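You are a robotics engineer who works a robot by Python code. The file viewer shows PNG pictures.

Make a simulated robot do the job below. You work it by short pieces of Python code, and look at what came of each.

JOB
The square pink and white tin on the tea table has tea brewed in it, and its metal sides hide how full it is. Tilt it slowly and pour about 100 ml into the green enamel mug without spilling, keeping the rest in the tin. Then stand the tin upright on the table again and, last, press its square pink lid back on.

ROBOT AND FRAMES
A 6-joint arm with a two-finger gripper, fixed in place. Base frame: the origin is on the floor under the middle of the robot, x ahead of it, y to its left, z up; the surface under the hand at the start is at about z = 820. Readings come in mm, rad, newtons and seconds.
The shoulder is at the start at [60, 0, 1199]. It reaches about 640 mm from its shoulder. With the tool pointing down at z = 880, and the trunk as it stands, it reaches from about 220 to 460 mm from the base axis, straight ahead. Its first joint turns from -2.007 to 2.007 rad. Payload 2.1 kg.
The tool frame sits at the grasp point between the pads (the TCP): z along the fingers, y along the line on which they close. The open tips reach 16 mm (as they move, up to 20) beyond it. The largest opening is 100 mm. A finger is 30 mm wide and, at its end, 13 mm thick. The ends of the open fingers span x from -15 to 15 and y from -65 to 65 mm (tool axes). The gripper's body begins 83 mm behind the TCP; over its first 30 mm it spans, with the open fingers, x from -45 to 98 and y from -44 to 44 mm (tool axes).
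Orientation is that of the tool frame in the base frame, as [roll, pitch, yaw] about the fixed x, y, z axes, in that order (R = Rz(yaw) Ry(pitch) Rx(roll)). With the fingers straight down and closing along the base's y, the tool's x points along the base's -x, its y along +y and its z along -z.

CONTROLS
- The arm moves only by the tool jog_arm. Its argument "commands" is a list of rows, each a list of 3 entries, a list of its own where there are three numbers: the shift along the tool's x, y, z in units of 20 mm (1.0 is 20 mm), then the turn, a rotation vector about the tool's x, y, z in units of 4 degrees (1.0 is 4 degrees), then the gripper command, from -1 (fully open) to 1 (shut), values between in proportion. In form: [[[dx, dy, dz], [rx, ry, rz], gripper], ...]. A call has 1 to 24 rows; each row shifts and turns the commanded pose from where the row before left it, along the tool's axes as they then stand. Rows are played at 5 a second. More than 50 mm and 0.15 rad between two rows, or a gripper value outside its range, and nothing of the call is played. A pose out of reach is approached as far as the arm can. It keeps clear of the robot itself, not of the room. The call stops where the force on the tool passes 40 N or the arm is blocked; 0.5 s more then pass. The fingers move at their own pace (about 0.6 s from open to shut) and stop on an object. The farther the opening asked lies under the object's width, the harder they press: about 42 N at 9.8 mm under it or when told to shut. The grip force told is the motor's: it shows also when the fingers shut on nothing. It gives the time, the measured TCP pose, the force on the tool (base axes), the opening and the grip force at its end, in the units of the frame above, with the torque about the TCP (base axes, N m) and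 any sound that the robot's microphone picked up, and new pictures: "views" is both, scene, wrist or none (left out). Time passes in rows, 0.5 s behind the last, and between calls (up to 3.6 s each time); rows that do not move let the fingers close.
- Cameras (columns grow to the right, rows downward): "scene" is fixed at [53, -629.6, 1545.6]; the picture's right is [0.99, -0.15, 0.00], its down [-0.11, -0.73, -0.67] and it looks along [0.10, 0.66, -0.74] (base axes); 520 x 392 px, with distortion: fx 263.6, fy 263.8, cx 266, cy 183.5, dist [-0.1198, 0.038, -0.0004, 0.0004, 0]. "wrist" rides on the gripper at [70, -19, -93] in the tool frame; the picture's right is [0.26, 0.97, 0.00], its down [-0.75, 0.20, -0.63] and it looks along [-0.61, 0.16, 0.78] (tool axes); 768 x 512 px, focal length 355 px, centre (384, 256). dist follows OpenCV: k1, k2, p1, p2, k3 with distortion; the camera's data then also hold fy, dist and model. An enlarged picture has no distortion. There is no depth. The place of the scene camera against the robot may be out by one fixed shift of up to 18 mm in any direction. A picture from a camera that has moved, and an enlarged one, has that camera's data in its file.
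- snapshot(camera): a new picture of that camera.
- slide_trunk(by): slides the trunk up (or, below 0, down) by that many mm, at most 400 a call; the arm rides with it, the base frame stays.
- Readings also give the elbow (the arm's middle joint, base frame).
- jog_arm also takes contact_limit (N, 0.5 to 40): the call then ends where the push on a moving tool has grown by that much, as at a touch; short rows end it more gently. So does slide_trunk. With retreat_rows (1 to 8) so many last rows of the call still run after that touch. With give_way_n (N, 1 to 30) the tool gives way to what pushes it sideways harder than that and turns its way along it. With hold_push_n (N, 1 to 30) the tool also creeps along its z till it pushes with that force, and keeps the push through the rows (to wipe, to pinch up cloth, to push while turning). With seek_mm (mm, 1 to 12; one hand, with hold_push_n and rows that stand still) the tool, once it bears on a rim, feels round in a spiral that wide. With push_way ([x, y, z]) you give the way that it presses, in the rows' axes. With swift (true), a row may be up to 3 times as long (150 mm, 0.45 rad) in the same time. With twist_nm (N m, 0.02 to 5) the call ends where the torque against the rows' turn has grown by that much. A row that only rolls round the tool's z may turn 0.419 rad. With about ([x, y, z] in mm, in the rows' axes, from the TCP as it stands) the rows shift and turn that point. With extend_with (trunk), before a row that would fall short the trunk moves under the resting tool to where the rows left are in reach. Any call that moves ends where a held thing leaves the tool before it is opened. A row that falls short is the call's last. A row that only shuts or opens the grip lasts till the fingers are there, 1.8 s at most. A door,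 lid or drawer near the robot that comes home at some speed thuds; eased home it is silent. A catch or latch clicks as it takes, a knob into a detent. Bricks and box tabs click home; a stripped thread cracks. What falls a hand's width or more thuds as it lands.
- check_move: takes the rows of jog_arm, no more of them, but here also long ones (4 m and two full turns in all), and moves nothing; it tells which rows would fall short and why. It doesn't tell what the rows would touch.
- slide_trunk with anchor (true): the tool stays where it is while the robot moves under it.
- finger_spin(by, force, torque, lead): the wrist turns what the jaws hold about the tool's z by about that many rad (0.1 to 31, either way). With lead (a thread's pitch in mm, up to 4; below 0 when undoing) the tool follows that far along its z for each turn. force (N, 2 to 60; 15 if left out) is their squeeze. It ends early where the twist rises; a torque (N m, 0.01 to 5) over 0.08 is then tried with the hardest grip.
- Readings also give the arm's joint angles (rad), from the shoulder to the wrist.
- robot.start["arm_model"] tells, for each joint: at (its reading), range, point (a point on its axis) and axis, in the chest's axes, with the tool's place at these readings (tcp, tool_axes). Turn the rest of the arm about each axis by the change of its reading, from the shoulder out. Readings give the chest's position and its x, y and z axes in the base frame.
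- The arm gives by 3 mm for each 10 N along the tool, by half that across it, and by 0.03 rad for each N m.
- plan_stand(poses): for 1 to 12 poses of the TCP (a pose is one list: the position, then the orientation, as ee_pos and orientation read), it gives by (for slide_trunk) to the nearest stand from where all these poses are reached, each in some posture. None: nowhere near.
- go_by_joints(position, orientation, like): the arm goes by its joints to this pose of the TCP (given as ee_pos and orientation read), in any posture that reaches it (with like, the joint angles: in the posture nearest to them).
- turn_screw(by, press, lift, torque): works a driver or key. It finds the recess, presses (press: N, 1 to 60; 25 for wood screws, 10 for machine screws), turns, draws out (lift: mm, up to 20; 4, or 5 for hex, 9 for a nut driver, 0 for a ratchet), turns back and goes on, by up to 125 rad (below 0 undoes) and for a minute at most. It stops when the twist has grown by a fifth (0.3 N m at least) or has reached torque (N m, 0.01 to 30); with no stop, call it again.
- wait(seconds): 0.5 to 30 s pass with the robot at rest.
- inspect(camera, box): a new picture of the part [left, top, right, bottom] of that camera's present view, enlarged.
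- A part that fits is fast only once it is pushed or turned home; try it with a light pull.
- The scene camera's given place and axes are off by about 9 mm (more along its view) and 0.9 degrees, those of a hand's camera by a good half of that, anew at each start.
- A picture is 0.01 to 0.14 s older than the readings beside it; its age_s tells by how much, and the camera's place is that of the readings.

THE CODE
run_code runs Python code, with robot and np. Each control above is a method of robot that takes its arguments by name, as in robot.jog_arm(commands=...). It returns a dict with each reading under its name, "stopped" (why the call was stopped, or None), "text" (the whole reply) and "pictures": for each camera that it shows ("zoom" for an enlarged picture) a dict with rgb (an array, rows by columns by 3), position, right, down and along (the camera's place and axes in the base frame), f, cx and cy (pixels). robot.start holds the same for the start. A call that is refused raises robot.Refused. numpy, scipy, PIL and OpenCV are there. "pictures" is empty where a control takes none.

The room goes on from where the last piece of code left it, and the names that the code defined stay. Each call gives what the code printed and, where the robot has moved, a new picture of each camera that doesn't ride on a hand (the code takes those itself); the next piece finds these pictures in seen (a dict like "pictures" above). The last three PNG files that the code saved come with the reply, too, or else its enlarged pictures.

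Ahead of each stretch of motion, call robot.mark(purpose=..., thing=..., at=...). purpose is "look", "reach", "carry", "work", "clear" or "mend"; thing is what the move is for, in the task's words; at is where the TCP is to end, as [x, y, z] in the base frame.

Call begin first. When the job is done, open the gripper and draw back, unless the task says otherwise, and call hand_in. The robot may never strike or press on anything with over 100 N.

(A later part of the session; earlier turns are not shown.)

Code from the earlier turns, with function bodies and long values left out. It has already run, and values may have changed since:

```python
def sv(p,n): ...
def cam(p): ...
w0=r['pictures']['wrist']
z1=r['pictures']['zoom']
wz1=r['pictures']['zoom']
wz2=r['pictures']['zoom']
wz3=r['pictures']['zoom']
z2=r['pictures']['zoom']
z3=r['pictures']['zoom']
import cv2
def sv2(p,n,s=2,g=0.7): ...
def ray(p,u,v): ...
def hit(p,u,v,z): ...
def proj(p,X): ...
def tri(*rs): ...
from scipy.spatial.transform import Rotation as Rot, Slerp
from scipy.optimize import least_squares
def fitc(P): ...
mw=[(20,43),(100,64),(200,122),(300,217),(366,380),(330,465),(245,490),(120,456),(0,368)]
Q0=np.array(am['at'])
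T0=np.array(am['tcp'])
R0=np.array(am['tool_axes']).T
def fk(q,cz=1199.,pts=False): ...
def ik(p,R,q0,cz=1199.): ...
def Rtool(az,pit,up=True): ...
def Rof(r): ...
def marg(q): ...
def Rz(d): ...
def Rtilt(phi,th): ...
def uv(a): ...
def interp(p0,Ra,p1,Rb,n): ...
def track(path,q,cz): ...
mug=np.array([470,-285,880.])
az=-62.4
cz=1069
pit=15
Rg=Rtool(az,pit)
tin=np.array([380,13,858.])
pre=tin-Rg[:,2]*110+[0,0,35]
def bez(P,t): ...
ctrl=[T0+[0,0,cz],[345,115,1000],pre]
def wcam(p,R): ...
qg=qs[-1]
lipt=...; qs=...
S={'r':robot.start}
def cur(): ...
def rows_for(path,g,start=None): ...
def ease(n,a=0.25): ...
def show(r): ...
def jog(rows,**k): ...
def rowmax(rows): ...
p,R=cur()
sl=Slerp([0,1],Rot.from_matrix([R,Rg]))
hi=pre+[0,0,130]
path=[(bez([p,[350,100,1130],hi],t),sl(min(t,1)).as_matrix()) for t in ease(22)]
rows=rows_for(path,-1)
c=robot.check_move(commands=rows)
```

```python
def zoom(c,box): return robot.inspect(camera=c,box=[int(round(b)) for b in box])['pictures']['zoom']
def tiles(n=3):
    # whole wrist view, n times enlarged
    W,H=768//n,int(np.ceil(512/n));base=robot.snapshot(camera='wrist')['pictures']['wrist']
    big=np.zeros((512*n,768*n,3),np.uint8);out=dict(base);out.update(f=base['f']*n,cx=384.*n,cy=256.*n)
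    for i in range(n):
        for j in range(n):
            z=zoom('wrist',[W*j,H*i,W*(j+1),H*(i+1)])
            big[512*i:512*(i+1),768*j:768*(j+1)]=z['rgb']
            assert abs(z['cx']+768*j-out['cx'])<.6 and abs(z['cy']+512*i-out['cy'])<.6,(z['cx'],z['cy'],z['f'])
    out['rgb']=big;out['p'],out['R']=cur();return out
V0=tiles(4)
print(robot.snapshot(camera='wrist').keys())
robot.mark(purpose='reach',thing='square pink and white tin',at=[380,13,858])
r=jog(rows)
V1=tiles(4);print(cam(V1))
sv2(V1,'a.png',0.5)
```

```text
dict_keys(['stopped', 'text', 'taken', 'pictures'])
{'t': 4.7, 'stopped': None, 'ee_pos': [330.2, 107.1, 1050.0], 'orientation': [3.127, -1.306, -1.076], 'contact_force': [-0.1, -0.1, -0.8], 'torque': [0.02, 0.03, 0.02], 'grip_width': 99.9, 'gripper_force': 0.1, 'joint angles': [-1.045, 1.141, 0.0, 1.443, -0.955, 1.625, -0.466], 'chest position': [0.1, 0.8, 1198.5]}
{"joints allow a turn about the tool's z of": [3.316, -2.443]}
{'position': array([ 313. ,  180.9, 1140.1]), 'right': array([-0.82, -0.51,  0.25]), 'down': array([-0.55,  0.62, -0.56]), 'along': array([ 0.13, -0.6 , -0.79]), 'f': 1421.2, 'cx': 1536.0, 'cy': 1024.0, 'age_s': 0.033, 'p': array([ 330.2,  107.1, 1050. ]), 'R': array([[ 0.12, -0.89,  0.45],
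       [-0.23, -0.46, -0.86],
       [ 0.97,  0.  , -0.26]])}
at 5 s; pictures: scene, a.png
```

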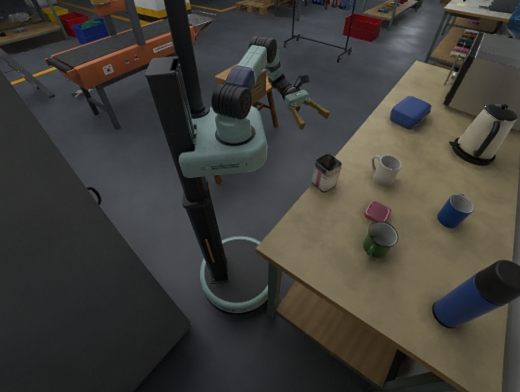

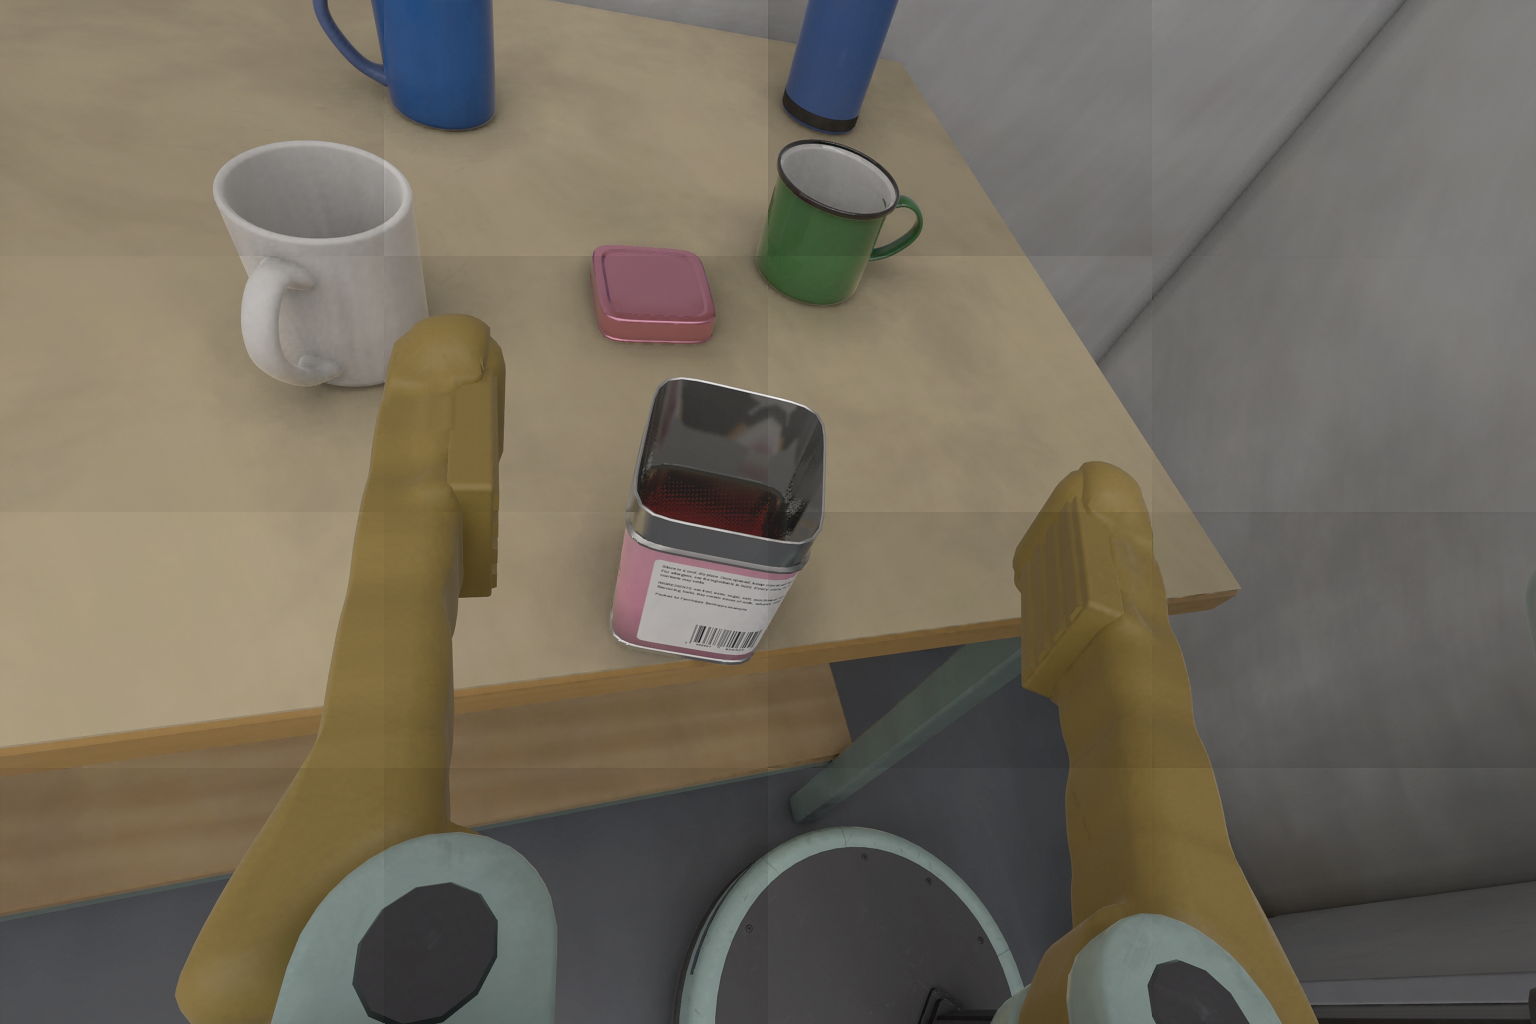

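```python
for a,b in [((153,88),(818,414)),((268,451),(668,379)),((556,377),(639,502)),((480,4),(808,539))]:
    print(tri(ray(wz1,*a),ray(V1,b[0]*2,b[1]*2)))
m1=[(777,163),(810,139),(870,160),(900,197),(870,219),(810,202)]
for z in (870,880,890,900):
    print(z,fitc([hit(wz2,u,v,z) for u,v in mw]),fitc([hit(V1,u*2,v*2,z) for u,v in m1]))
def crop(V,c,hw,hh=None,s=2,g=0.7):
    hh=hh or hw
    x0=int(max(0,c[0]-hw));y0=int(max(0,c[1]-hh))
    a=V['rgb'][y0:y0+2*hh,x0:x0+2*hw]
    a=(255*(a/255.)**g).astype(np.uint8)
    o=dict(V);o.update(rgb=cv2.resize(a,None,fx=s,fy=s,interpolation=cv2.INTER_CUBIC),f=V['f']*s,cx=(V['cx']-x0)*s,cy=(V['cy']-y0)*s);return o
c1t=crop(V1,(1440,1040),260,320,1.6);sv(c1t,'a.png')
c1m=crop(V1,(1510,480),380,240,1.8);sv(c1m,'b.png')
print(V0['R'].T@(V0['position']-V0['p']),V1['R'].T@(V1['position']-V1['p']))
np.set_printoptions(precision=4)
for V in (V0,V1): print(V['R'].T@np.c_[V['right'],V['down'],V['along']])
np.set_printoptions(precision=2)
```

```text
(array([357.1 , -28.48, 939.89]), [1.8, 1.8])
(array([412.86,   1.17, 940.98]), [3.2, 3.2])
(array([384.57,  55.34, 940.62]), [2.4, 2.4])
(array([330.01,  26.19, 937.91]), [1.5, 1.5])
870 (array([ 477.51, -294.42]), np.float64(47.9), np.float64(0.46)) (array([ 478.64, -330.98]), np.float64(50.1), np.float64(1.1))
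880 (array([ 473.33, -286.32]), np.float64(46.7), np.float64(0.45)) (array([ 472.5 , -312.03]), np.float64(48.3), np.float64(1.06))
890 (array([ 469.15, -278.22]), np.float64(45.5), np.float64(0.44)) (array([ 466.37, -293.08]), np.float64(46.4), np.float64(1.02))
900 (array([ 464.97, -270.12]), np.float64(44.3), np.float64(0.43)) (array([ 460.24, -274.13]), np.float64(44.5), np.float64(0.98))
[ 70.8  -17.5  -92.36] [ 67.82 -18.53 -94.43]
[[ 0.2588 -0.7509 -0.6075]
 [ 0.9659  0.2005  0.1638]
 [-0.0011 -0.6293  0.7772]]
[[ 0.258  -0.7531 -0.6053]
 [ 0.9662  0.2008  0.162 ]
 [-0.0004 -0.6266  0.7794]]
at 5 s; pictures: a.png, b.png
```

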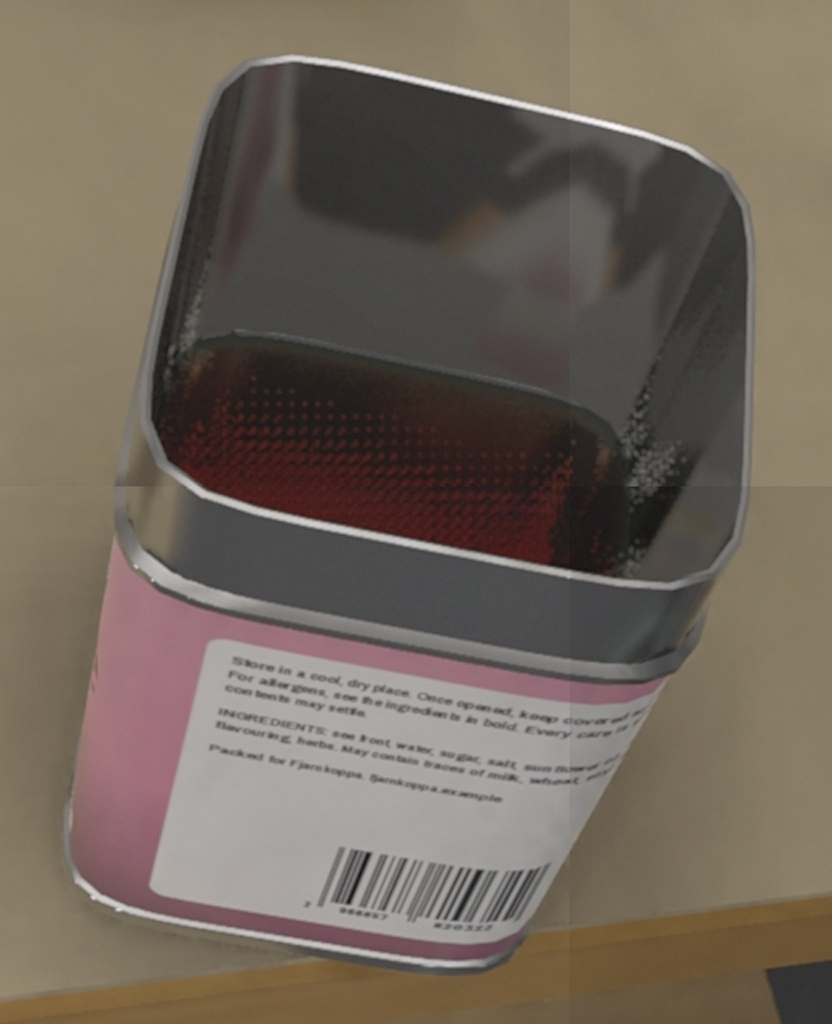

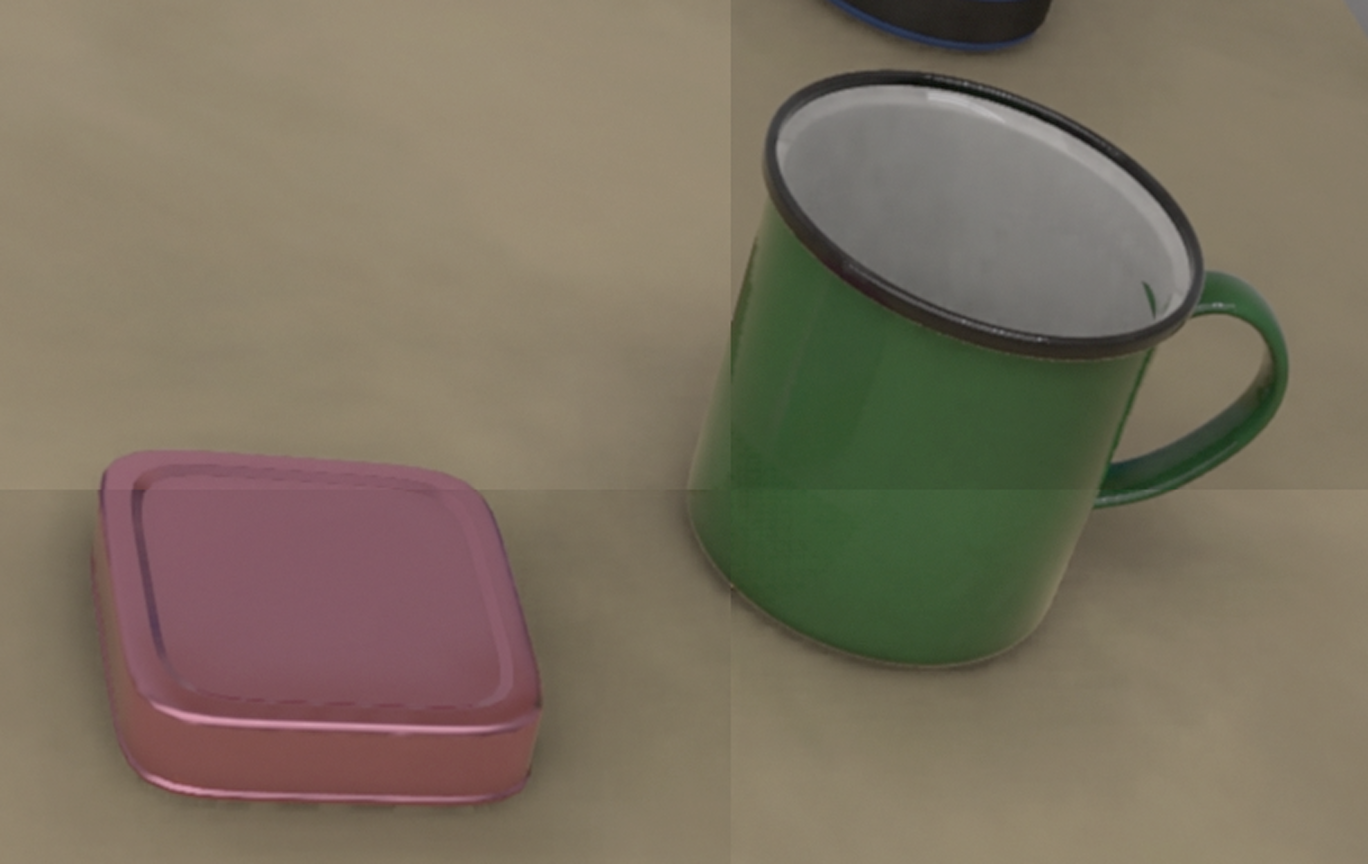

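```python
robot.mark(purpose='reach',thing='square pink and white tin',at=[371,13,889])
V1['r']=S['r']
r=robot.slide_trunk(by=-125);S['r']=r;show(r)
V2=tiles(4);V2['r']=r;print(V2['R'].T@(V2['position']-V2['p']))
sv2(V2,'a.png',0.5)
for V in (V1,V2):
    p,R=fk(V['r']['joint angles'],V['r']['chest position'][2]);print(p,V['p'],V['position']-R@[70,-19,-93])
```

```text
{'t': 6.8, 'stopped': None, 'ee_pos': [329.1, 109.0, 926.3], 'orientation': [3.13, -1.308, -1.082], 'contact_force': [-0.5, -0.7, 0.7], 'torque': [-0.02, 0.01, 0.0], 'grip_width': 99.9, 'gripper_force': 0.1, 'joint angles': [-1.045, 1.14, 0.0, 1.445, -0.953, 1.623, -0.464], 'chest position': [-0.3, -0.8, 1074.2]}
[ 69.82 -17.77 -93.65]
[ 330.14  108.1  1050.12] [ 330.2  107.1 1050. ] [ 329.03  108.46 1048.41]
[329.75 107.91 925.44] [329.1 109.  926.3] [327.8  109.25 926.15]
at 7 s; pictures: scene, a.png
```

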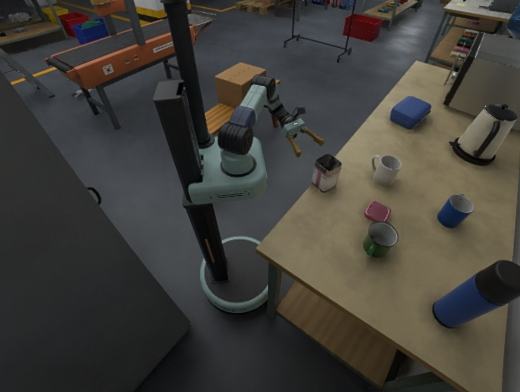

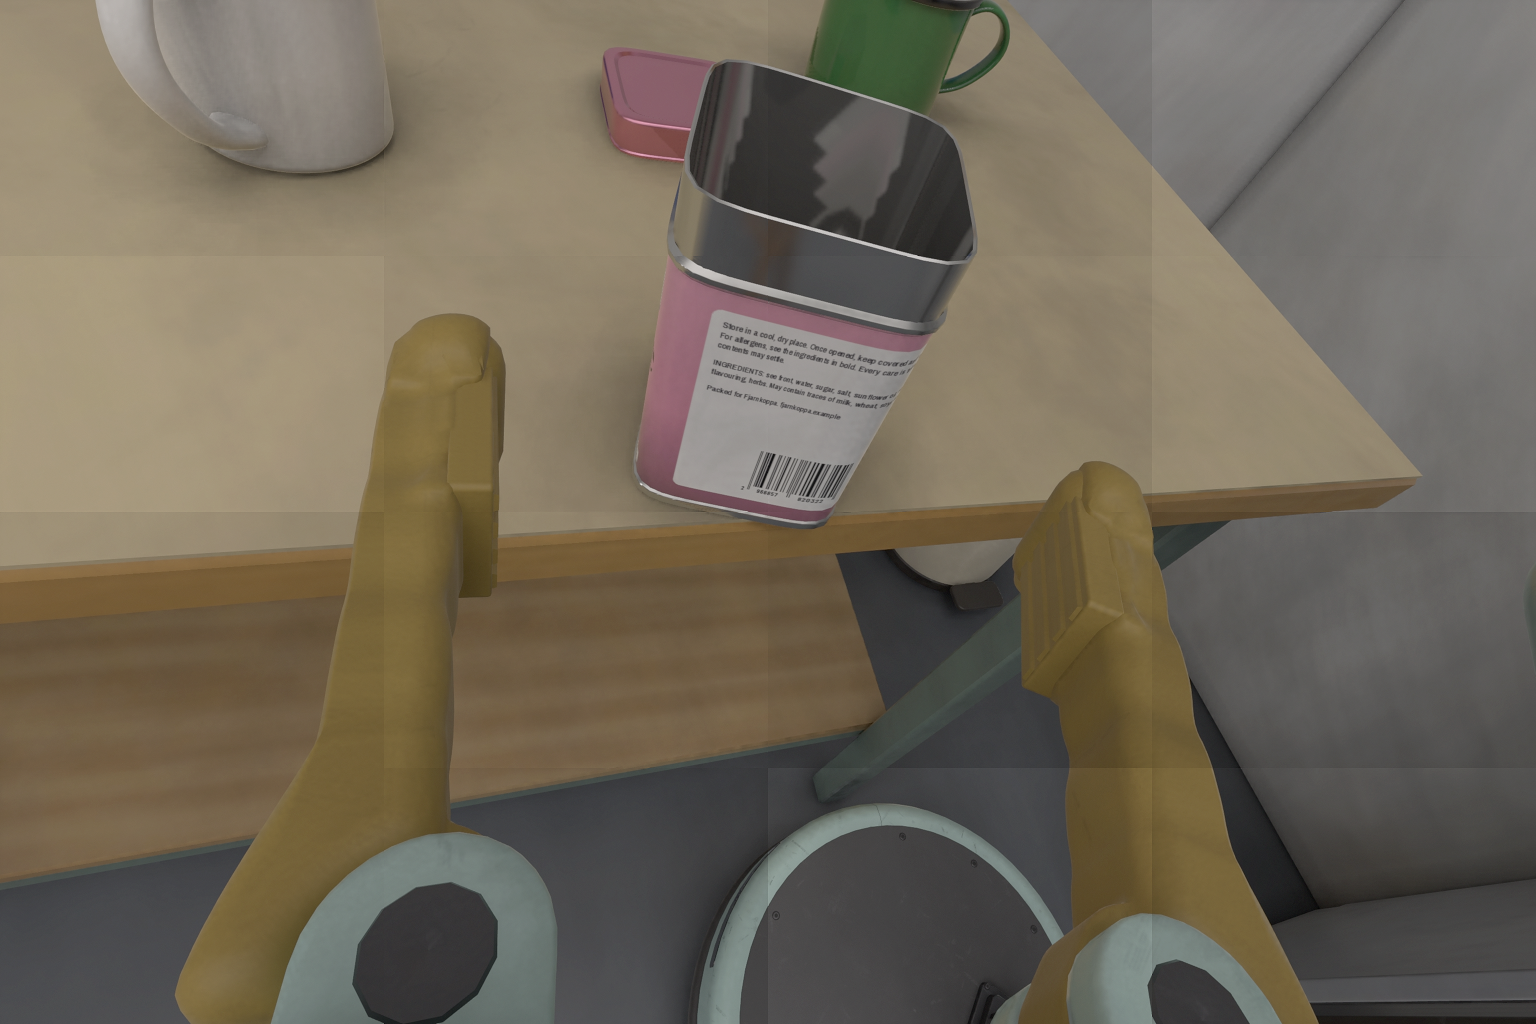

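```python
CAMR=np.c_[[0.2588,0.9659,0],[-0.7507,0.2011,-0.6293],[-0.6079,0.1629,0.7771]]
CAMR=Rot.from_matrix(CAMR).as_matrix();CAMP=np.array([70,-18.8,-93.])
def bestpose(V):
    r=V.get('r',robot.start)
    pf,Rf=fk(r['joint angles'],r['chest position'][2])
    Rc=np.c_[V['right'],V['down'],V['along']]@CAMR.T
    R=Rot.from_matrix([Rf,V['R'],Rc]).mean(weights=[2,1,1]).as_matrix()
    return (2*pf+V['p']+V['position']-R@CAMP)/4,R
def rsq(x,y,yaw,h,rc,z,n=5):
    P=[]
    for k,(sx,sy) in enumerate([(1,1),(-1,1),(-1,-1),(1,-1)]):
        a=np.radians(90*k+np.linspace(0,90,n));P.append(np.c_[sx*(h-rc)+rc*np.cos(a),sy*(h-rc)+rc*np.sin(a),0*a])
    return np.vstack(P)@Rz(yaw).T+[x,y,z]
def circ(x,y,r,z,n=72):
    a=np.linspace(0,2*np.pi,n,endpoint=False);return np.c_[x+r*np.cos(a),y+r*np.sin(a),z+0*a]
def nrm(p,pts,s=1): 
    a=np.array(pts,float)*s;return (a-[p['cx'],p['cy']])/p['f']
def pn(C,X):
    Y=(np.atleast_2d(X)-C[0])@C[1];return Y[:,:2]/Y[:,2:]
def dpoly(P,q):
    A=P;B=np.roll(P,-1,0);D=B-A
    t=np.clip(((q[:,None]-A)*D).sum(2)/(D**2).sum(1),0,1)
    E=q[:,None]-(A+t[...,None]*D);d=np.linalg.norm(E,axis=2);i=d.argmin(1);k=np.arange(len(q))
    return d[k,i]*np.sign(D[i,0]*E[k,i,1]-D[i,1]*E[k,i,0])
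OBS=[
(0,'rim',nrm(wz1,[(144,128),(146,98),(162,72),(290,33),(410,2),(488,14),(507,45),(535,190),(562,350),(555,378),(533,398),(410,431),(298,455),(262,449),(238,423),(190,286)])),
(1,'rim',nrm(c1t,[(292,59),(250,65),(219,86),(204,117),(176,252),(146,422),(160,462),(200,495),(400,539),(620,582),(675,584),(714,570),(737,540),(746,400),(750,246),(746,206),(728,173),(692,151),(490,102)])),
(2,'rim',nrm(V2,[(735,61),(720,62),(710,70),(697,115),(686,168),(692,184),(712,197),(742,210),(830,236),(915,258),(948,264),(968,259),(975,245),(968,195),(958,148),(947,130),(930,119),(830,88)],2)),
('s','rim',nrm(z1,[(354,235),(365,217),(430,180),(495,146),(530,140),(560,148),(630,200),(702,254),(713,274),(706,295),(640,332),(565,370),(530,376),(497,365),(430,313),(365,258)],.5)),
(2,'bot',nrm(V2,[(640,490),(660,501),(730,516),(800,528),(820,526)],2)),
(1,'bot',nrm(c1t,[(75,890),(120,915),(300,951),(460,973),(505,965)])),
('s','bot',nrm(z1,[(293,545),(370,620),(440,672),(470,677),(550,640),(625,595)],.5)),
(0,'mug',nrm(wz2,[(20,50),(100,72),(200,131),(295,224),(356,380),(325,460),(245,484),(120,450),(0,360)])),
(1,'mug',nrm(c1m,[(771,160),(810,92),(900,78),(1000,97),(1100,142),(1170,205),(1196,270),(1160,328),(1080,348),(960,328),(860,280),(795,215)])),
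('s','mug',nrm(z2,[(345,265),(384,183),(500,145),(637,185),(735,271),(768,375),(730,460),(625,498),(500,472),(385,375)],.5)),
(1,'lidb',nrm(c1m,[(135,775),(180,797),(330,802),(480,803),(520,793),(92,570),(105,670)])),
(0,'lidb',nrm(wz3,[(385,42),(420,55),(530,172),(625,288),(638,322),(345,58),(628,350)])),
('s','lidb',nrm(z3,[(253,440),(270,470),(350,520),(430,562)],.5)),
(2,'lidb',nrm(V2,[(601,95),(608,128),(620,152),(650,159),(682,162)],2)),
(0,'lidr',nrm(wz3,[(357,108),(270,160),(186,255),(205,290),(280,370),(365,453),(402,466),(510,408),(574,345),(490,212)])),
(1,'lidr',nrm(c1m,[(138,500),(150,590),(163,668),(300,702),(450,708),(506,680),(488,585),(462,505),(300,473),(180,469)])),
('s','lidr',nrm(z3,[(716,375),(680,455),(640,525),(605,540),(690,325),(560,260),(440,213),(360,295),(323,385),(450,478)],.5)),
(1,'lev',nrm(c1t,[(240,333),(400,361),(540,391),(600,415)])),
]
FING=[(nrm(V2,[(492,487)],2),nrm(V2,[(1087,602)],2)),(nrm(V2,[(492,595)],2),nrm(V2,[(1024,685)],2))]
CORN=[(1,nrm(V1,[(1241,589)],2)),(2,nrm(V2,[(1421,476)],2))]
POSE={0:bestpose(V0),1:bestpose(V1),2:bestpose(V2)}
par=dict(cm=np.zeros(6),sc=np.zeros(6),v0=np.zeros(6),v1=np.zeros(6),v2=np.zeros(6),tin=np.array([371,13,28,35,13,939.]),tab=np.array([822.]),mug=np.array([464,-268,42,903.]),lid=np.array([515,-145,46,36,14,838,29,9.]),lev=np.array([885.]),f0=np.array([10,50,-20.]),f1=np.array([-10,50,-20.]),co=np.array([100,-200.]))
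def dR(v): return cv2.Rodrigues(np.radians(v))[0]
SCR=Rot.from_matrix(np.c_[z1['right'],z1['down'],z1['along']]).as_matrix()
def mount(P): return CAMP+P['cm'][:3],CAMR@dR(P['cm'][3:])
def getC(P,v):
    if v=='s': return z1['position']+P['sc'][:3],SCR@dR(P['sc'][3:])
    p,R=POSE[v];d=P['v%d'%v];p=p+d[:3];R=R@dR(d[3:]);m=mount(P)
    return p+R@m[0],R@m[1]
def curve(P,n):
    t=P['tin'];l=P['lid']
    if n=='rim': return rsq(*t)
    if n=='bot': return rsq(*t[:3],t[3]+1,t[4]+1,P['tab'][0]+.7)
    if n=='lev': return rsq(*t[:3],t[3]-.5,t[4],P['lev'][0])
    if n=='mug': return circ(*P['mug'])
    if n=='lidb': return rsq(*l[:5],P['tab'][0]+.7)
    if n=='lidr': return rsq(*l[:3],l[6],l[7],l[5])
def resid(P):
    out=[]
    for v,n,q in OBS: out.append(dpoly(pn(getC(P,v),curve(P,n)),q)/0.001)
    m=mount(P)
    for k,(a,b) in enumerate(FING):
        f=P['f%d'%k];out+=[(pn(m,f*[1,-1,1])-a).ravel()/.004,(pn(m,f)-b).ravel()/.004,[(f[1]-50.5)/.7]]
    for v,q in CORN: out.append((pn(getC(P,v),np.r_[P['co'],P['tab']])-q).ravel()/.002)
    out+=[P['cm']/[3,3,3,.4,.4,.4],P['sc']/[12,12,12,.7,.7,.7]]+[P[k]/[.5,.5,.5,.08,.08,.08] for k in P if k[0]=='v']
    return np.concatenate(out)
def solve(par,resid):
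    ks=list(par);ix=np.cumsum([0]+[len(par[k]) for k in ks])
    un=lambda x:{k:x[ix[i]:ix[i+1]] for i,k in enumerate(ks)}
    s=least_squares(lambda x:resid(un(x)),np.concatenate([par[k] for k in ks]).astype(float),loss='soft_l1',f_scale=1.5,x_scale='jac',max_nfev=60)
    sd=un(np.sqrt(np.diag(np.linalg.pinv(s.jac.T@s.jac))));P=un(s.x)
    print('rms',np.sqrt(np.mean(s.fun**2)))
    for k in ks: print(k,P[k],'+-',sd[k])
    return P
P=solve(par,resid)
for v,n,q in OBS: print(v,n,(dpoly(pn(getC(P,v),curve(P,n)),q)*1000).round(1))
```

```text
rms 1.0686973931590877
cm [-1.07 -7.9   4.31 -0.49 -0.11  0.58] +- [1.13 0.41 1.59 0.09 0.07 0.13]
sc [ 8.52 -2.89  6.33  0.56  0.04 -0.27] +- [4.21 5.36 4.68 0.28 0.24 0.17]
v0 [ 0.04  0.13 -0.   -0.03  0.02  0.01] +- [0.48 0.5  0.47 0.08 0.08 0.07]
v1 [-0.2   0.17  0.11 -0.02  0.01  0.03] +- [0.38 0.41 0.43 0.06 0.06 0.07]
v2 [ 0.14 -0.32 -0.12  0.02 -0.04 -0.02] +- [0.38 0.43 0.48 0.07 0.07 0.07]
tin [379.6    5.96  27.02  35.99  12.29 926.01] +- [0.87 0.8  0.2  0.18 0.31 1.33]
tab [811.45] +- [1.66]
mug [ 467.76 -280.5    43.11  890.99] +- [1.41 1.79 0.25 1.52]
lid [ 527.35 -159.86   43.84   38.38   12.88  829.72   31.34  115.3 ] +- [1.36 1.26 0.39 0.3  0.85 1.68 0.22 0.  ]
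lev [868.4] +- [1.46]
f0 [-5.07 50.45 -2.99] +- [1.68 0.61 2.21]
f1 [-28.47  50.18  -3.64] +- [1.95 0.63 2.22]
co [  91.1  -227.66] +- [1.96 2.52]
0 rim [-1.5  0.5  2.1  0.5 -0.9 -0.2  0.1 -1.1 -0.9  0.5  0.3  0.4 -0.6  0.1 -0.6 -0.5]
1 rim [-0.6 -0.6  0.3  1.2  0.1 -1.  -0.2  0.5 -0.1 -0.3 -1.5 -0.7 -0.   0.1 -0.1 -0.   0.8 -0.2 -1. ]
2 rim [-0.2  0.7 -0.2  0.8 -0.7  0.7 -3.  -0.4  2.5  0.9 -0.3 -0.6 -0.2  2.  -0.3  0.6 -0.1 -1.6]
s rim [-0.1 -0.   0.4  0.5 -0.   0.2  0.1  0.5  0.2  0.7  0.3 -0.8 -0.6 -0.   0.5  0.1]
2 bot [ 1.7  0.2  0.3 -1.6  0.4]
1 bot [ 1.6 -1.2 -0.1 -0.6  2.1]
s bot [ 0.4  0.7 -0.4 -0.1  1.1  1.7]
0 mug [ 0.2 -0.4 -0.4  1.1 -0.3  0.1 -0.2  0.9  0.1]
1 mug [-0.8  0.2  0.   0.1  0.8  0.3 -0.4 -0.6  0.6  1.   1.2 -0.5]
s mug [ 0.  -0.4 -0.  -0.   0.3 -0.6 -0.6 -0.   0.6 -0.3]
1 lidb [ 0.1  0.6 -0.2 -1.4  0.4  0.5  0.5]
0 lidb [ 0.1 -1.4  0.3  0.3  0.4  0.3 -0.1]
s lidb [ 0.2 -0.   0.4  0.2]
2 lidb [ 0.2 -1.3  0.2 -0.  -1. ]
0 lidr [ 3.4 -1.3  4.6 -0.7 -1.4  0.4  3.2 -1.7  5.  -6.3]
1 lidr [ 0.3 -0.2  0.3 -0.8 -0.5  0.4 -1.8  0.5 -1.7  0.2]
s lidr [ 1.3 -0.4 -0.2  2.9 -0.8 -0.8  1.9 -1.6  2.1 -1. ]
1 lev [-0.8  0.3  0.1  0.4]
at 7 s; pictures: none, as the robot has not moved
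```

```python
fl=crop(V2,(900,930),200,330,1.6,0.6);fr=crop(V2,(2190,1180),200,330,1.6,0.6)
sv(fl,'a.png');sv(fr,'b.png')
zz=zoom('scene',[265,105,355,195]);sv2(zz,'c.png')
```

```text
at 7 s; pictures: a.png, b.png, c.png
```

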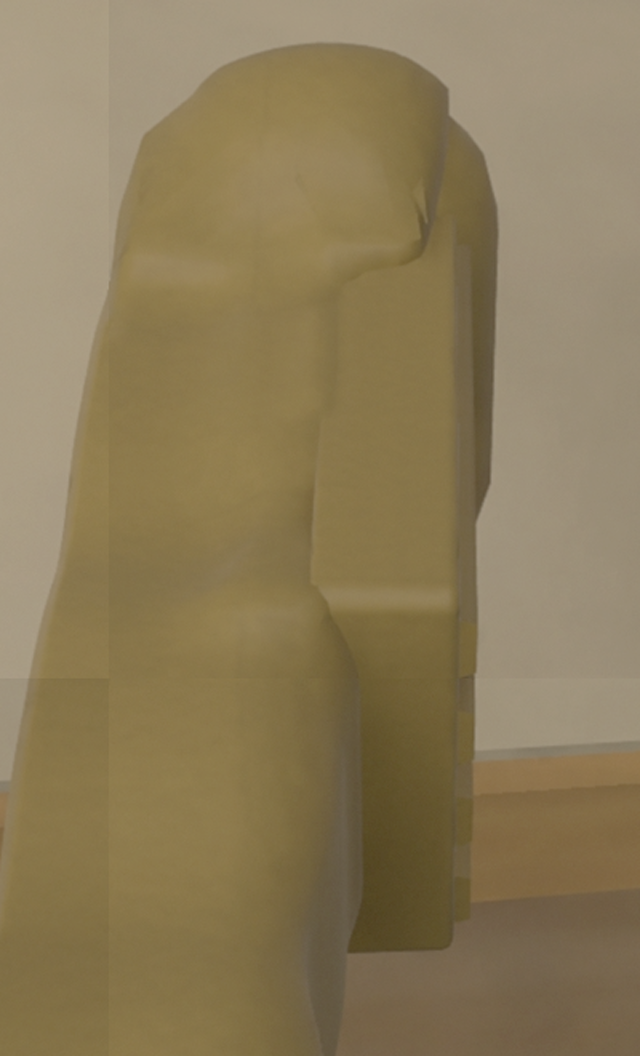

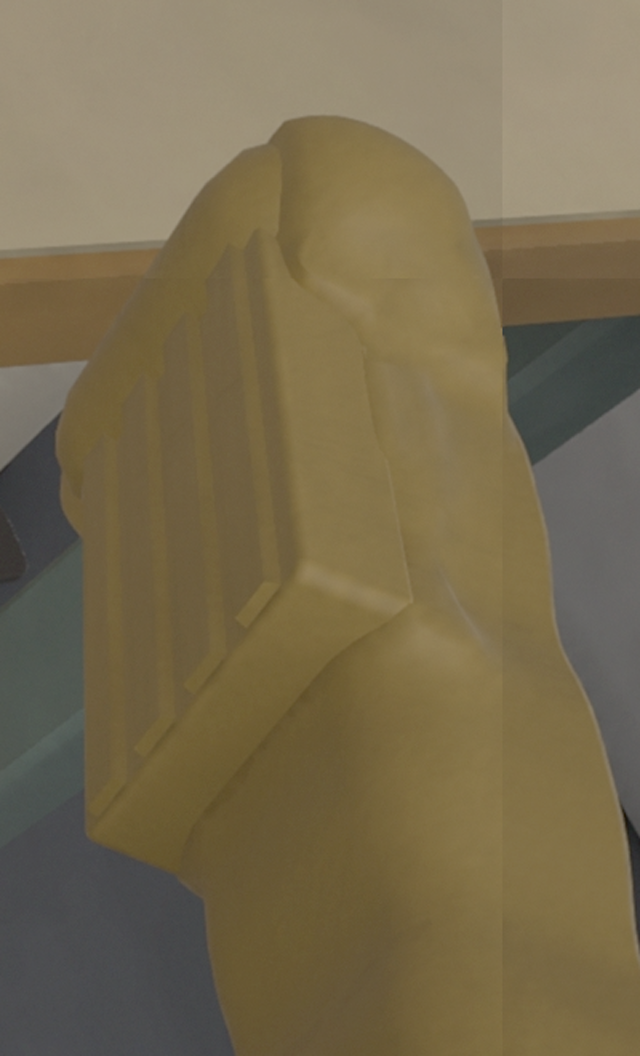

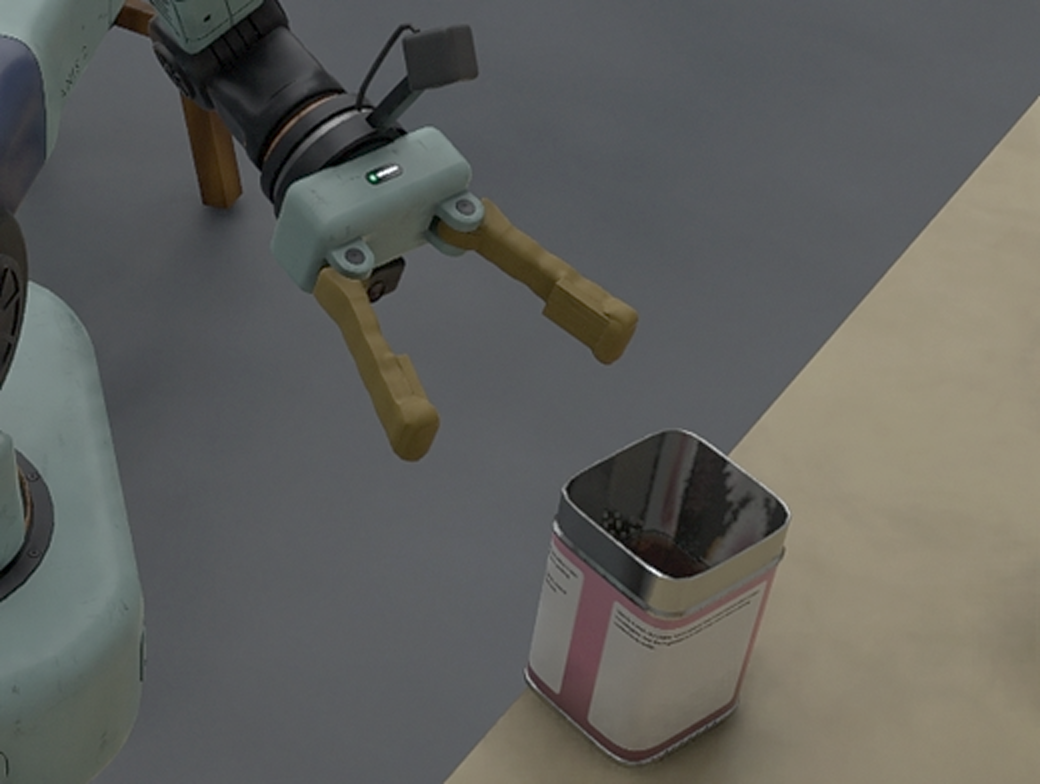

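```python
FING=[(nrm(fl,[(455,600)]),nrm(fr,[(302,571)])),(nrm(fl,[(451,947)]),nrm(fr,[(88,834)]))]
CAPL=nrm(V2,[(448,883),(479,890),(498,915),(497,950),(477,988),(443,1015),(369,1019),(353,994),(356,956),(380,919),(414,892)],2)
CAPR=nrm(V2,[(1149,983),(1156,964),(1177,960),(1207,972),(1237,997),(1158,1013)],2)
par.pop('f1',None);par['f0']=np.array([11,44,-17.]);par['cap']=np.array([18,30,-82,5.])
def resid(P):
    out=[]
    for v,n,q in OBS: out.append(dpoly(pn(getC(P,v),curve(P,n)),q)/(0.002 if n=='lidr' else 0.001))
    m=mount(P)
    for k,(a,b) in enumerate(FING):
        f=P['f0']*[1-2*k,1,1];out+=[(pn(m,f*[1,-1,1])-a).ravel()/.003,(pn(m,f)-b).ravel()/.003]
    c=P['cap'];a=np.linspace(0,2*np.pi,48,endpoint=False)
    for s,q in ((-1,CAPL),(1,CAPR)):
        out.append(dpoly(pn(m,np.c_[c[0]+0*a,s*c[1]+c[3]*np.cos(a),c[2]+c[3]*np.sin(a)]),q)/.004)
    for v,q in CORN: out.append((pn(getC(P,v),np.r_[P['co'],P['tab']])-q).ravel()/.002)
    out+=[[(P['lid'][7]-10)/2],P['cm']/[3,3,3,.4,.4,.4],P['sc']/[12,12,12,.7,.7,.7]]+[P[k]/[.5,.5,.5,.08,.08,.08] for k in P if k[0]=='v']
    return np.concatenate(out)
P=solve(par,resid)
for v,n,q in OBS: print(v,n,(dpoly(pn(getC(P,v),curve(P,n)),q)*1000).round(1))
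```

```text
rms 0.7151781390538413
cm [ 3.6  -4.18 -1.39 -0.42 -0.13  0.47] +- [0.72 0.29 1.2  0.09 0.07 0.1 ]
sc [ 5.91 -0.93  9.15  0.72 -0.07 -0.46] +- [4.29 5.35 4.72 0.29 0.25 0.17]
v0 [ 0.   -0.13 -0.1  -0.02  0.02 -0.01] +- [0.48 0.49 0.47 0.08 0.08 0.07]
v1 [-0.17  0.43 -0.04 -0.03  0.01  0.04] +- [0.38 0.44 0.42 0.06 0.06 0.07]
v2 [ 0.16 -0.26  0.12  0.02 -0.04 -0.01] +- [0.38 0.43 0.48 0.07 0.07 0.07]
tin [374.4    8.91  27.13  35.85  12.24 932.82] +- [0.5  0.62 0.19 0.18 0.31 0.87]
tab [818.91] +- [1.35]
mug [ 462.85 -276.72   42.99  897.98] +- [1.04 1.73 0.24 1.19]
lid [ 521.81 -156.03   44.73   38.13   12.67  837.11   31.83   11.58] +- [1.11 1.19 0.51 0.31 0.86 1.39 0.32 1.29]
lev [875.53] +- [1.09]
f0 [ 10.4   43.21 -21.15] +- [0.24 0.41 1.02]
co [  87.42 -224.59] +- [1.76 2.26]
cap [ 11.94  32.36 -74.7    4.75] +- [0.62 0.4  1.14 0.08]
0 rim [-1.5  0.4  2.   0.4 -1.1 -0.1  0.2 -1.  -0.8  0.6  0.3  0.5 -0.5  0.2 -0.6 -0.6]
1 rim [-0.6 -0.6  0.3  1.2  0.  -1.1 -0.2  0.5 -0.1 -0.4 -1.5 -0.7 -0.   0.1 -0.   0.   0.9 -0.1 -0.9]
2 rim [-0.2  0.6 -0.3  0.7 -0.8  0.8 -2.9 -0.2  2.6  1.  -0.4 -0.8 -0.3  2.  -0.3  0.8  0.1 -1.5]
s rim [-0.  -0.1  0.5  0.6  0.1  0.3  0.2  0.5  0.3  0.7  0.3 -0.6 -0.5  0.1  0.6  0.2]
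2 bot [ 1.5  0.2  0.3 -1.6  0.4]
1 bot [ 1.4 -1.2 -0.1 -0.6  2.2]
s bot [ 0.5  0.7 -0.3 -0.   1.1  1.7]
0 mug [ 0.2 -0.4 -0.3  1.1 -0.3  0.1 -0.3  0.9  0.3]
1 mug [-0.8  0.1  0.   0.1  0.8  0.3 -0.5 -0.6  0.6  1.1  1.3 -0.5]
s mug [-0.1 -0.5  0.   0.   0.3 -0.6 -0.7 -0.   0.6 -0.4]
1 lidb [ 0.5  0.4 -0.1 -0.8  0.3  0.1  0.9]
0 lidb [ 0.3 -1.1  0.3 -0.3 -0.1  0.2  0.3]
s lidb [ 0.1 -0.2  0.3  0.2]
2 lidb [-0.2 -0.5  0.2 -0.1 -0.8]
0 lidr [ 0.5 -0.1 -0.8 -0.6  0.6  0.2 -0.5  0.  -0.1  4.8]
1 lidr [-1.6 -0.9  0.8 -0.2  0.  -0.9  0.6  1.4  0.9 -0.2]
s lidr [-0.8 -0.2 -0.5 -0.8  0.6  0.5  0.4  0.7 -0.5  0.4]
1 lev [-0.9  0.3  0.1  0.4]
at 7 s; pictures: none, as the robot has not moved
```

```python
CZ=[1074.2]
def cur():
    r=S['r'];c=r['chest position'][2]
    czm=np.mean(CZ) if abs(c-np.mean(CZ))<2.5 else c
    pf,Rf=fk(r['joint angles'],czm)
    return (2*pf+np.array(r['ee_pos']))/3,Rot.from_matrix([Rf,Rof(r)]).mean(weights=[3,1]).as_matrix()
def jog(rows,**k):
    r=robot.jog_arm(commands=rows,**k);S['r']=r;show(r);CZ.append(r['chest position'][2]);return r
az=P['tin'][2]-90;Rg=Rtool(az,15)
G=np.r_[P['tin'][:2],886]+uv(az)*7
p,R=cur();sl=Slerp([0,1],Rot.from_matrix([R,Rg]))
path=[(bez([p,G-Rg[:,2]*70,G],t),sl(min(1,2*t)).as_matrix()) for t in ease(10,.3)]
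rows=rows_for(path,-1);print(rowmax(rows),G)
robot.mark(purpose='reach',thing='square pink and white tin',at=G.tolist())
r=jog(rows);print(cur())
V3=tiles(4);V3['r']=r;sv2(V3,'a.png',0.5)
zz=zoom('scene',[280,125,370,200]);sv2(zz,'c.png')
```

```text
(np.float64(18.566405491016692), np.float64(0.0015347414729807401)) [377.59   2.68 886.  ]
{'t': 9.2, 'stopped': None, 'ee_pos': [377.9, 2.4, 885.9], 'orientation': [-3.133, -1.314, -1.103], 'contact_force': [-0.1, 1.3, -0.6], 'torque': [-0.01, -0.02, -0.01], 'grip_width': 99.9, 'gripper_force': 0.1, 'joint angles': [-0.716, 1.178, 0.0, 1.712, -1.276, 1.379, -0.248], 'chest position': [-0.2, -0.6, 1074.3]}
{"joints allow a turn about the tool's z of": [3.142, -2.618]}
(array([378.2 ,   2.76, 886.08]), array([[ 0.12, -0.89,  0.44],
       [-0.23, -0.46, -0.86],
       [ 0.97, -0.  , -0.26]]))
at 9 s; pictures: scene, a.png, c.png
```

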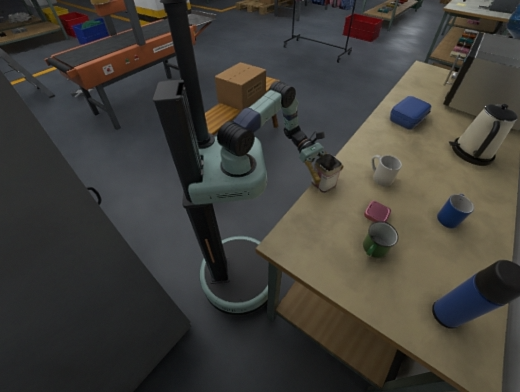

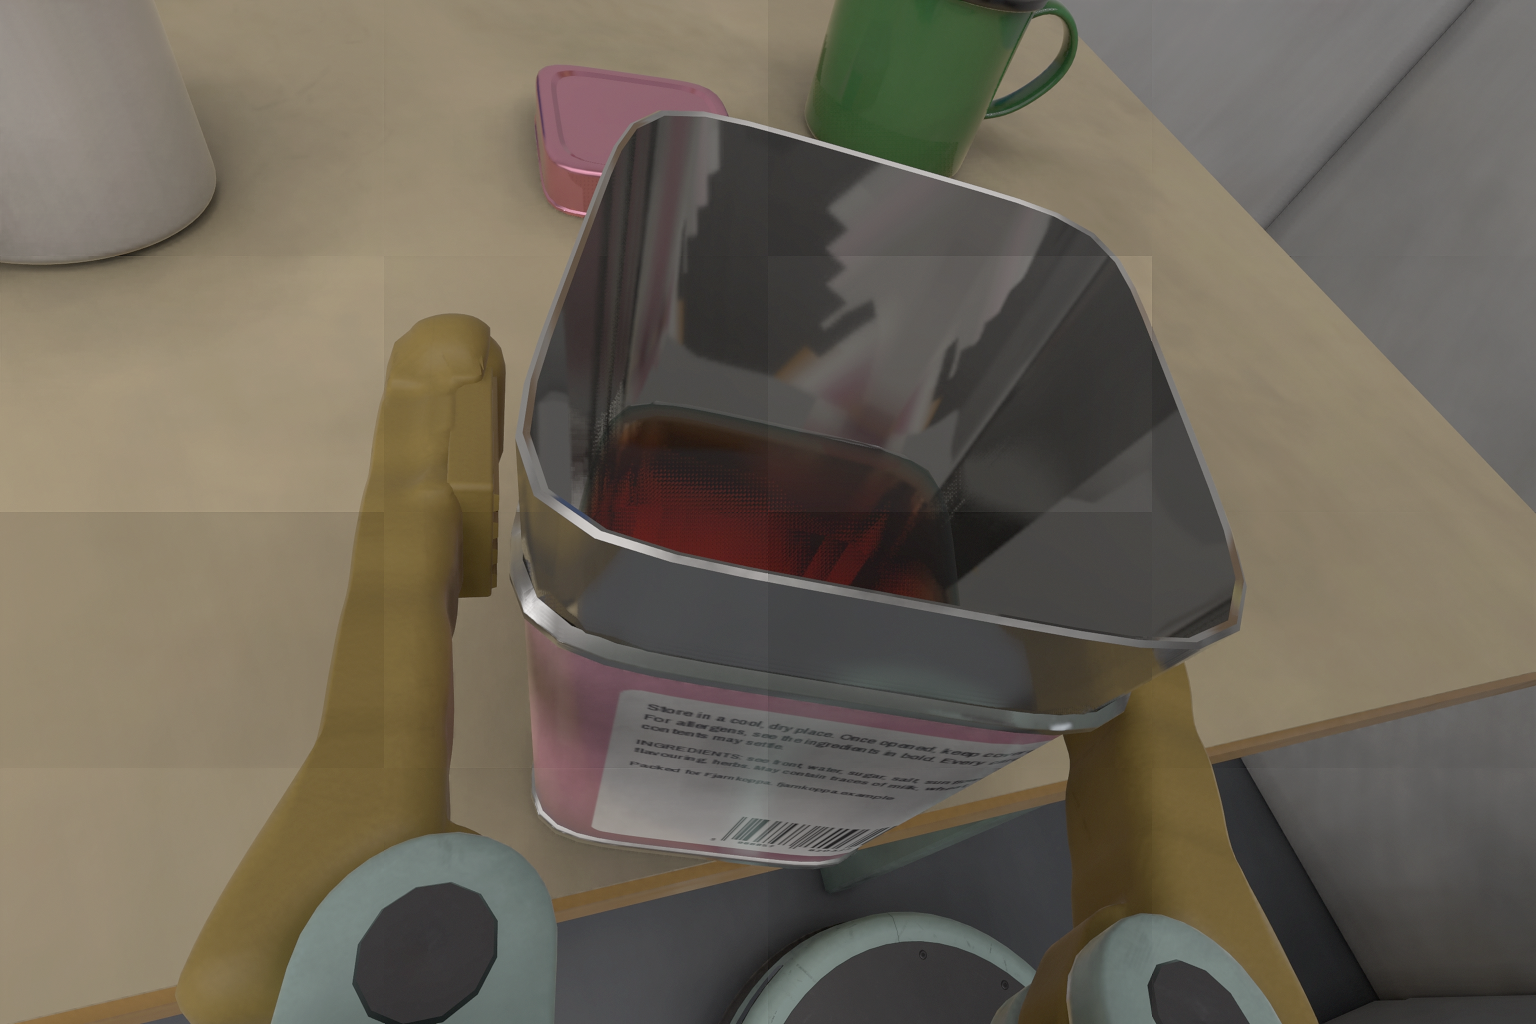

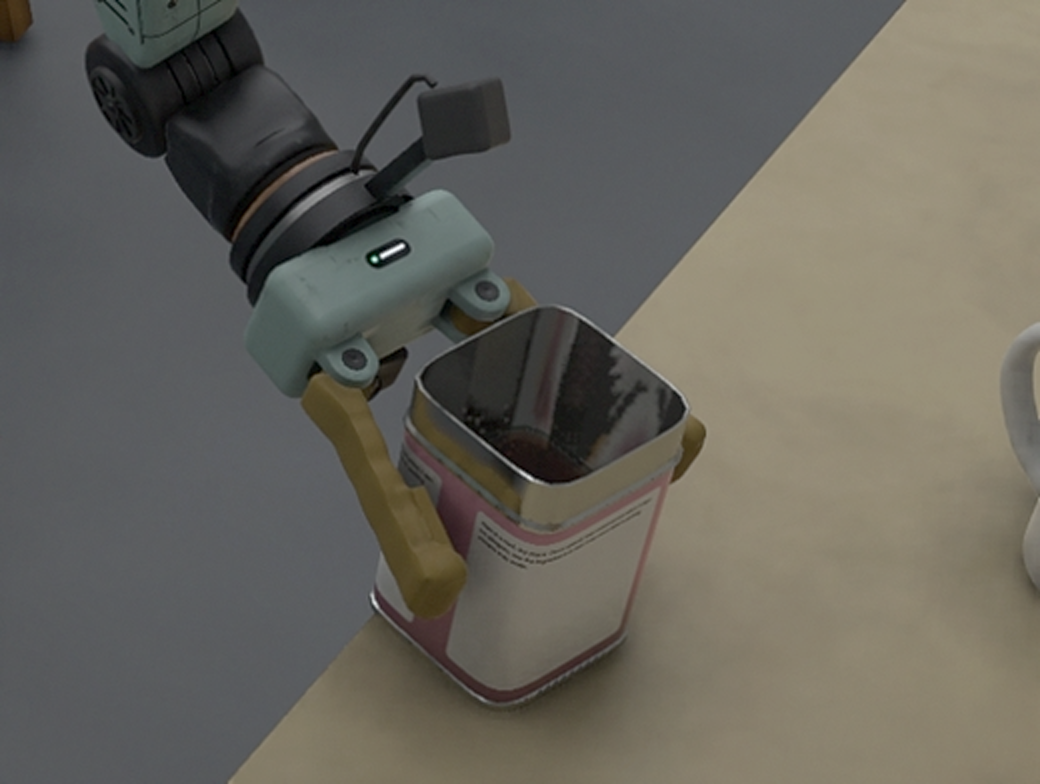

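```python
POSE[3]=bestpose(V3)
RIM3=[(663,115),(634,127),(617,156),(570,268),(529,385),(523,438),(539,495),(600,533),(680,559),(900,599),(1090,635),(1180,645),(1233,627),(1238,585),(1226,535),(1175,395),(1135,300),(1117,262),(1092,234),(1050,213),(880,161),(700,115)]
OBS+=[(3,'rim',nrm(V3,RIM3,2)),(3,'bot',nrm(V3,[(540,819),(578,842),(700,860),(800,868)],2)),(3,'lev',nrm(V3,[(660,404),(770,424),(880,449),(920,468)],2)),(3,'lidb',nrm(V3,[(547,200),(560,213),(580,218)],2))]
P['v3']=np.zeros(6);P=solve(P,resid)
p,R=POSE[3];off=R.T@(np.r_[P['tin'][:2],p[2]]-p);print('tin centre in tool',off)
def gcmd(w): return 1-w/50
if abs(off[1])<2:
    robot.mark(purpose='reach',thing='square pink and white tin',at=G.tolist())
    r=jog([[[0,0,0],[0,0,0],gcmd(w)] for w in (88,80,74,68,68,68)]);print(r['text'])
    V4=tiles(4);V4['r']=r;sv2(V4,'a.png',0.5)
    zz=zoom('scene',[280,125,370,200]);sv2(zz,'c.png')
```

```text
rms 1.0710515242693226
cm [ 3.31 -4.05 -1.51 -0.35 -0.15  0.45] +- [0.61 0.26 0.92 0.07 0.07 0.09]
sc [ 5.79 -1.84 10.26  0.7  -0.08 -0.46] +- [4.09 4.85 4.1  0.29 0.25 0.17]
v0 [-0.02 -0.11 -0.07  0.   -0.   -0.01] +- [0.48 0.49 0.46 0.07 0.07 0.07]
v1 [-0.15  0.32  0.01 -0.06 -0.01  0.04] +- [0.33 0.37 0.39 0.06 0.06 0.07]
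v2 [ 0.21 -0.44  0.18 -0.01 -0.07 -0.02] +- [0.32 0.39 0.34 0.06 0.07 0.07]
tin [374.44   8.69  27.22  35.89  12.41 932.69] +- [0.44 0.6  0.13 0.11 0.18 0.74]
tab [818.65] +- [0.97]
mug [ 463.1  -277.34   43.05  897.92] +- [0.87 1.24 0.18 1.01]
lid [ 522.07 -156.58   44.91   38.12   12.6   836.87   31.86   11.58] +- [0.82 0.89 0.47 0.27 0.84 1.11 0.3  1.29]
lev [875.44] +- [0.82]
f0 [ 10.36  43.08 -21.39] +- [0.23 0.36 0.82]
co [  87.27 -225.33] +- [1.31 1.89]
cap [ 11.99  32.19 -74.86   4.73] +- [0.62 0.36 0.88 0.08]
v3 [-0.05  0.2  -0.13  0.05  0.07  0.01] +- [0.34 0.39 0.38 0.07 0.06 0.07]
tin centre in tool [-1.75  0.61 -6.63]
{'t': 11.4, 'stopped': None, 'ee_pos': [377.7, 2.7, 886.0], 'orientation': [-3.133, -1.314, -1.103], 'contact_force': [-0.1, -0.1, -0.1], 'torque': [-0.01, 0.01, 0.01], 'grip_width': 82.4, 'gripper_force': 40.8, 'joint angles': [-0.717, 1.178, 0.0, 1.71, -1.274, 1.381, -0.248], 'chest position': [-0.2, -0.8, 1074.3]}
{'mean force': [-0.16, -0.09, 0.2], "joints allow a turn about the tool's z of": [3.142, -2.618]}
t: 11.4
ee_pos: [377.7, 2.7, 886.0]
orientation: [-3.133, -1.314, -1.103]
contact_force: [-0.1, -0.1, -0.1]
mean force: [-0.16, -0.09, 0.2]
torque: [-0.01, 0.01, 0.01]
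grip_width: 82.4
gripper_force: 40.8
joint angles: [-0.717, 1.178, 0.0, 1.71, -1.274, 1.381, -0.248]
elbow: [219.1, 141.6, 1130.9]
joints allow a turn about the tool's z of: [3.142, -2.618]
trunk travel left (down, up): [-709.0, 281.0]
chest position: [-0.2, -0.8, 1074.3]
chest axes: [[1.0, 0.0, 0.0], [0.0, 1.0, -0.0001], [0.0, 0.0001, 1.0]]
at 11 s; pictures: scene, a.png, c.png
```

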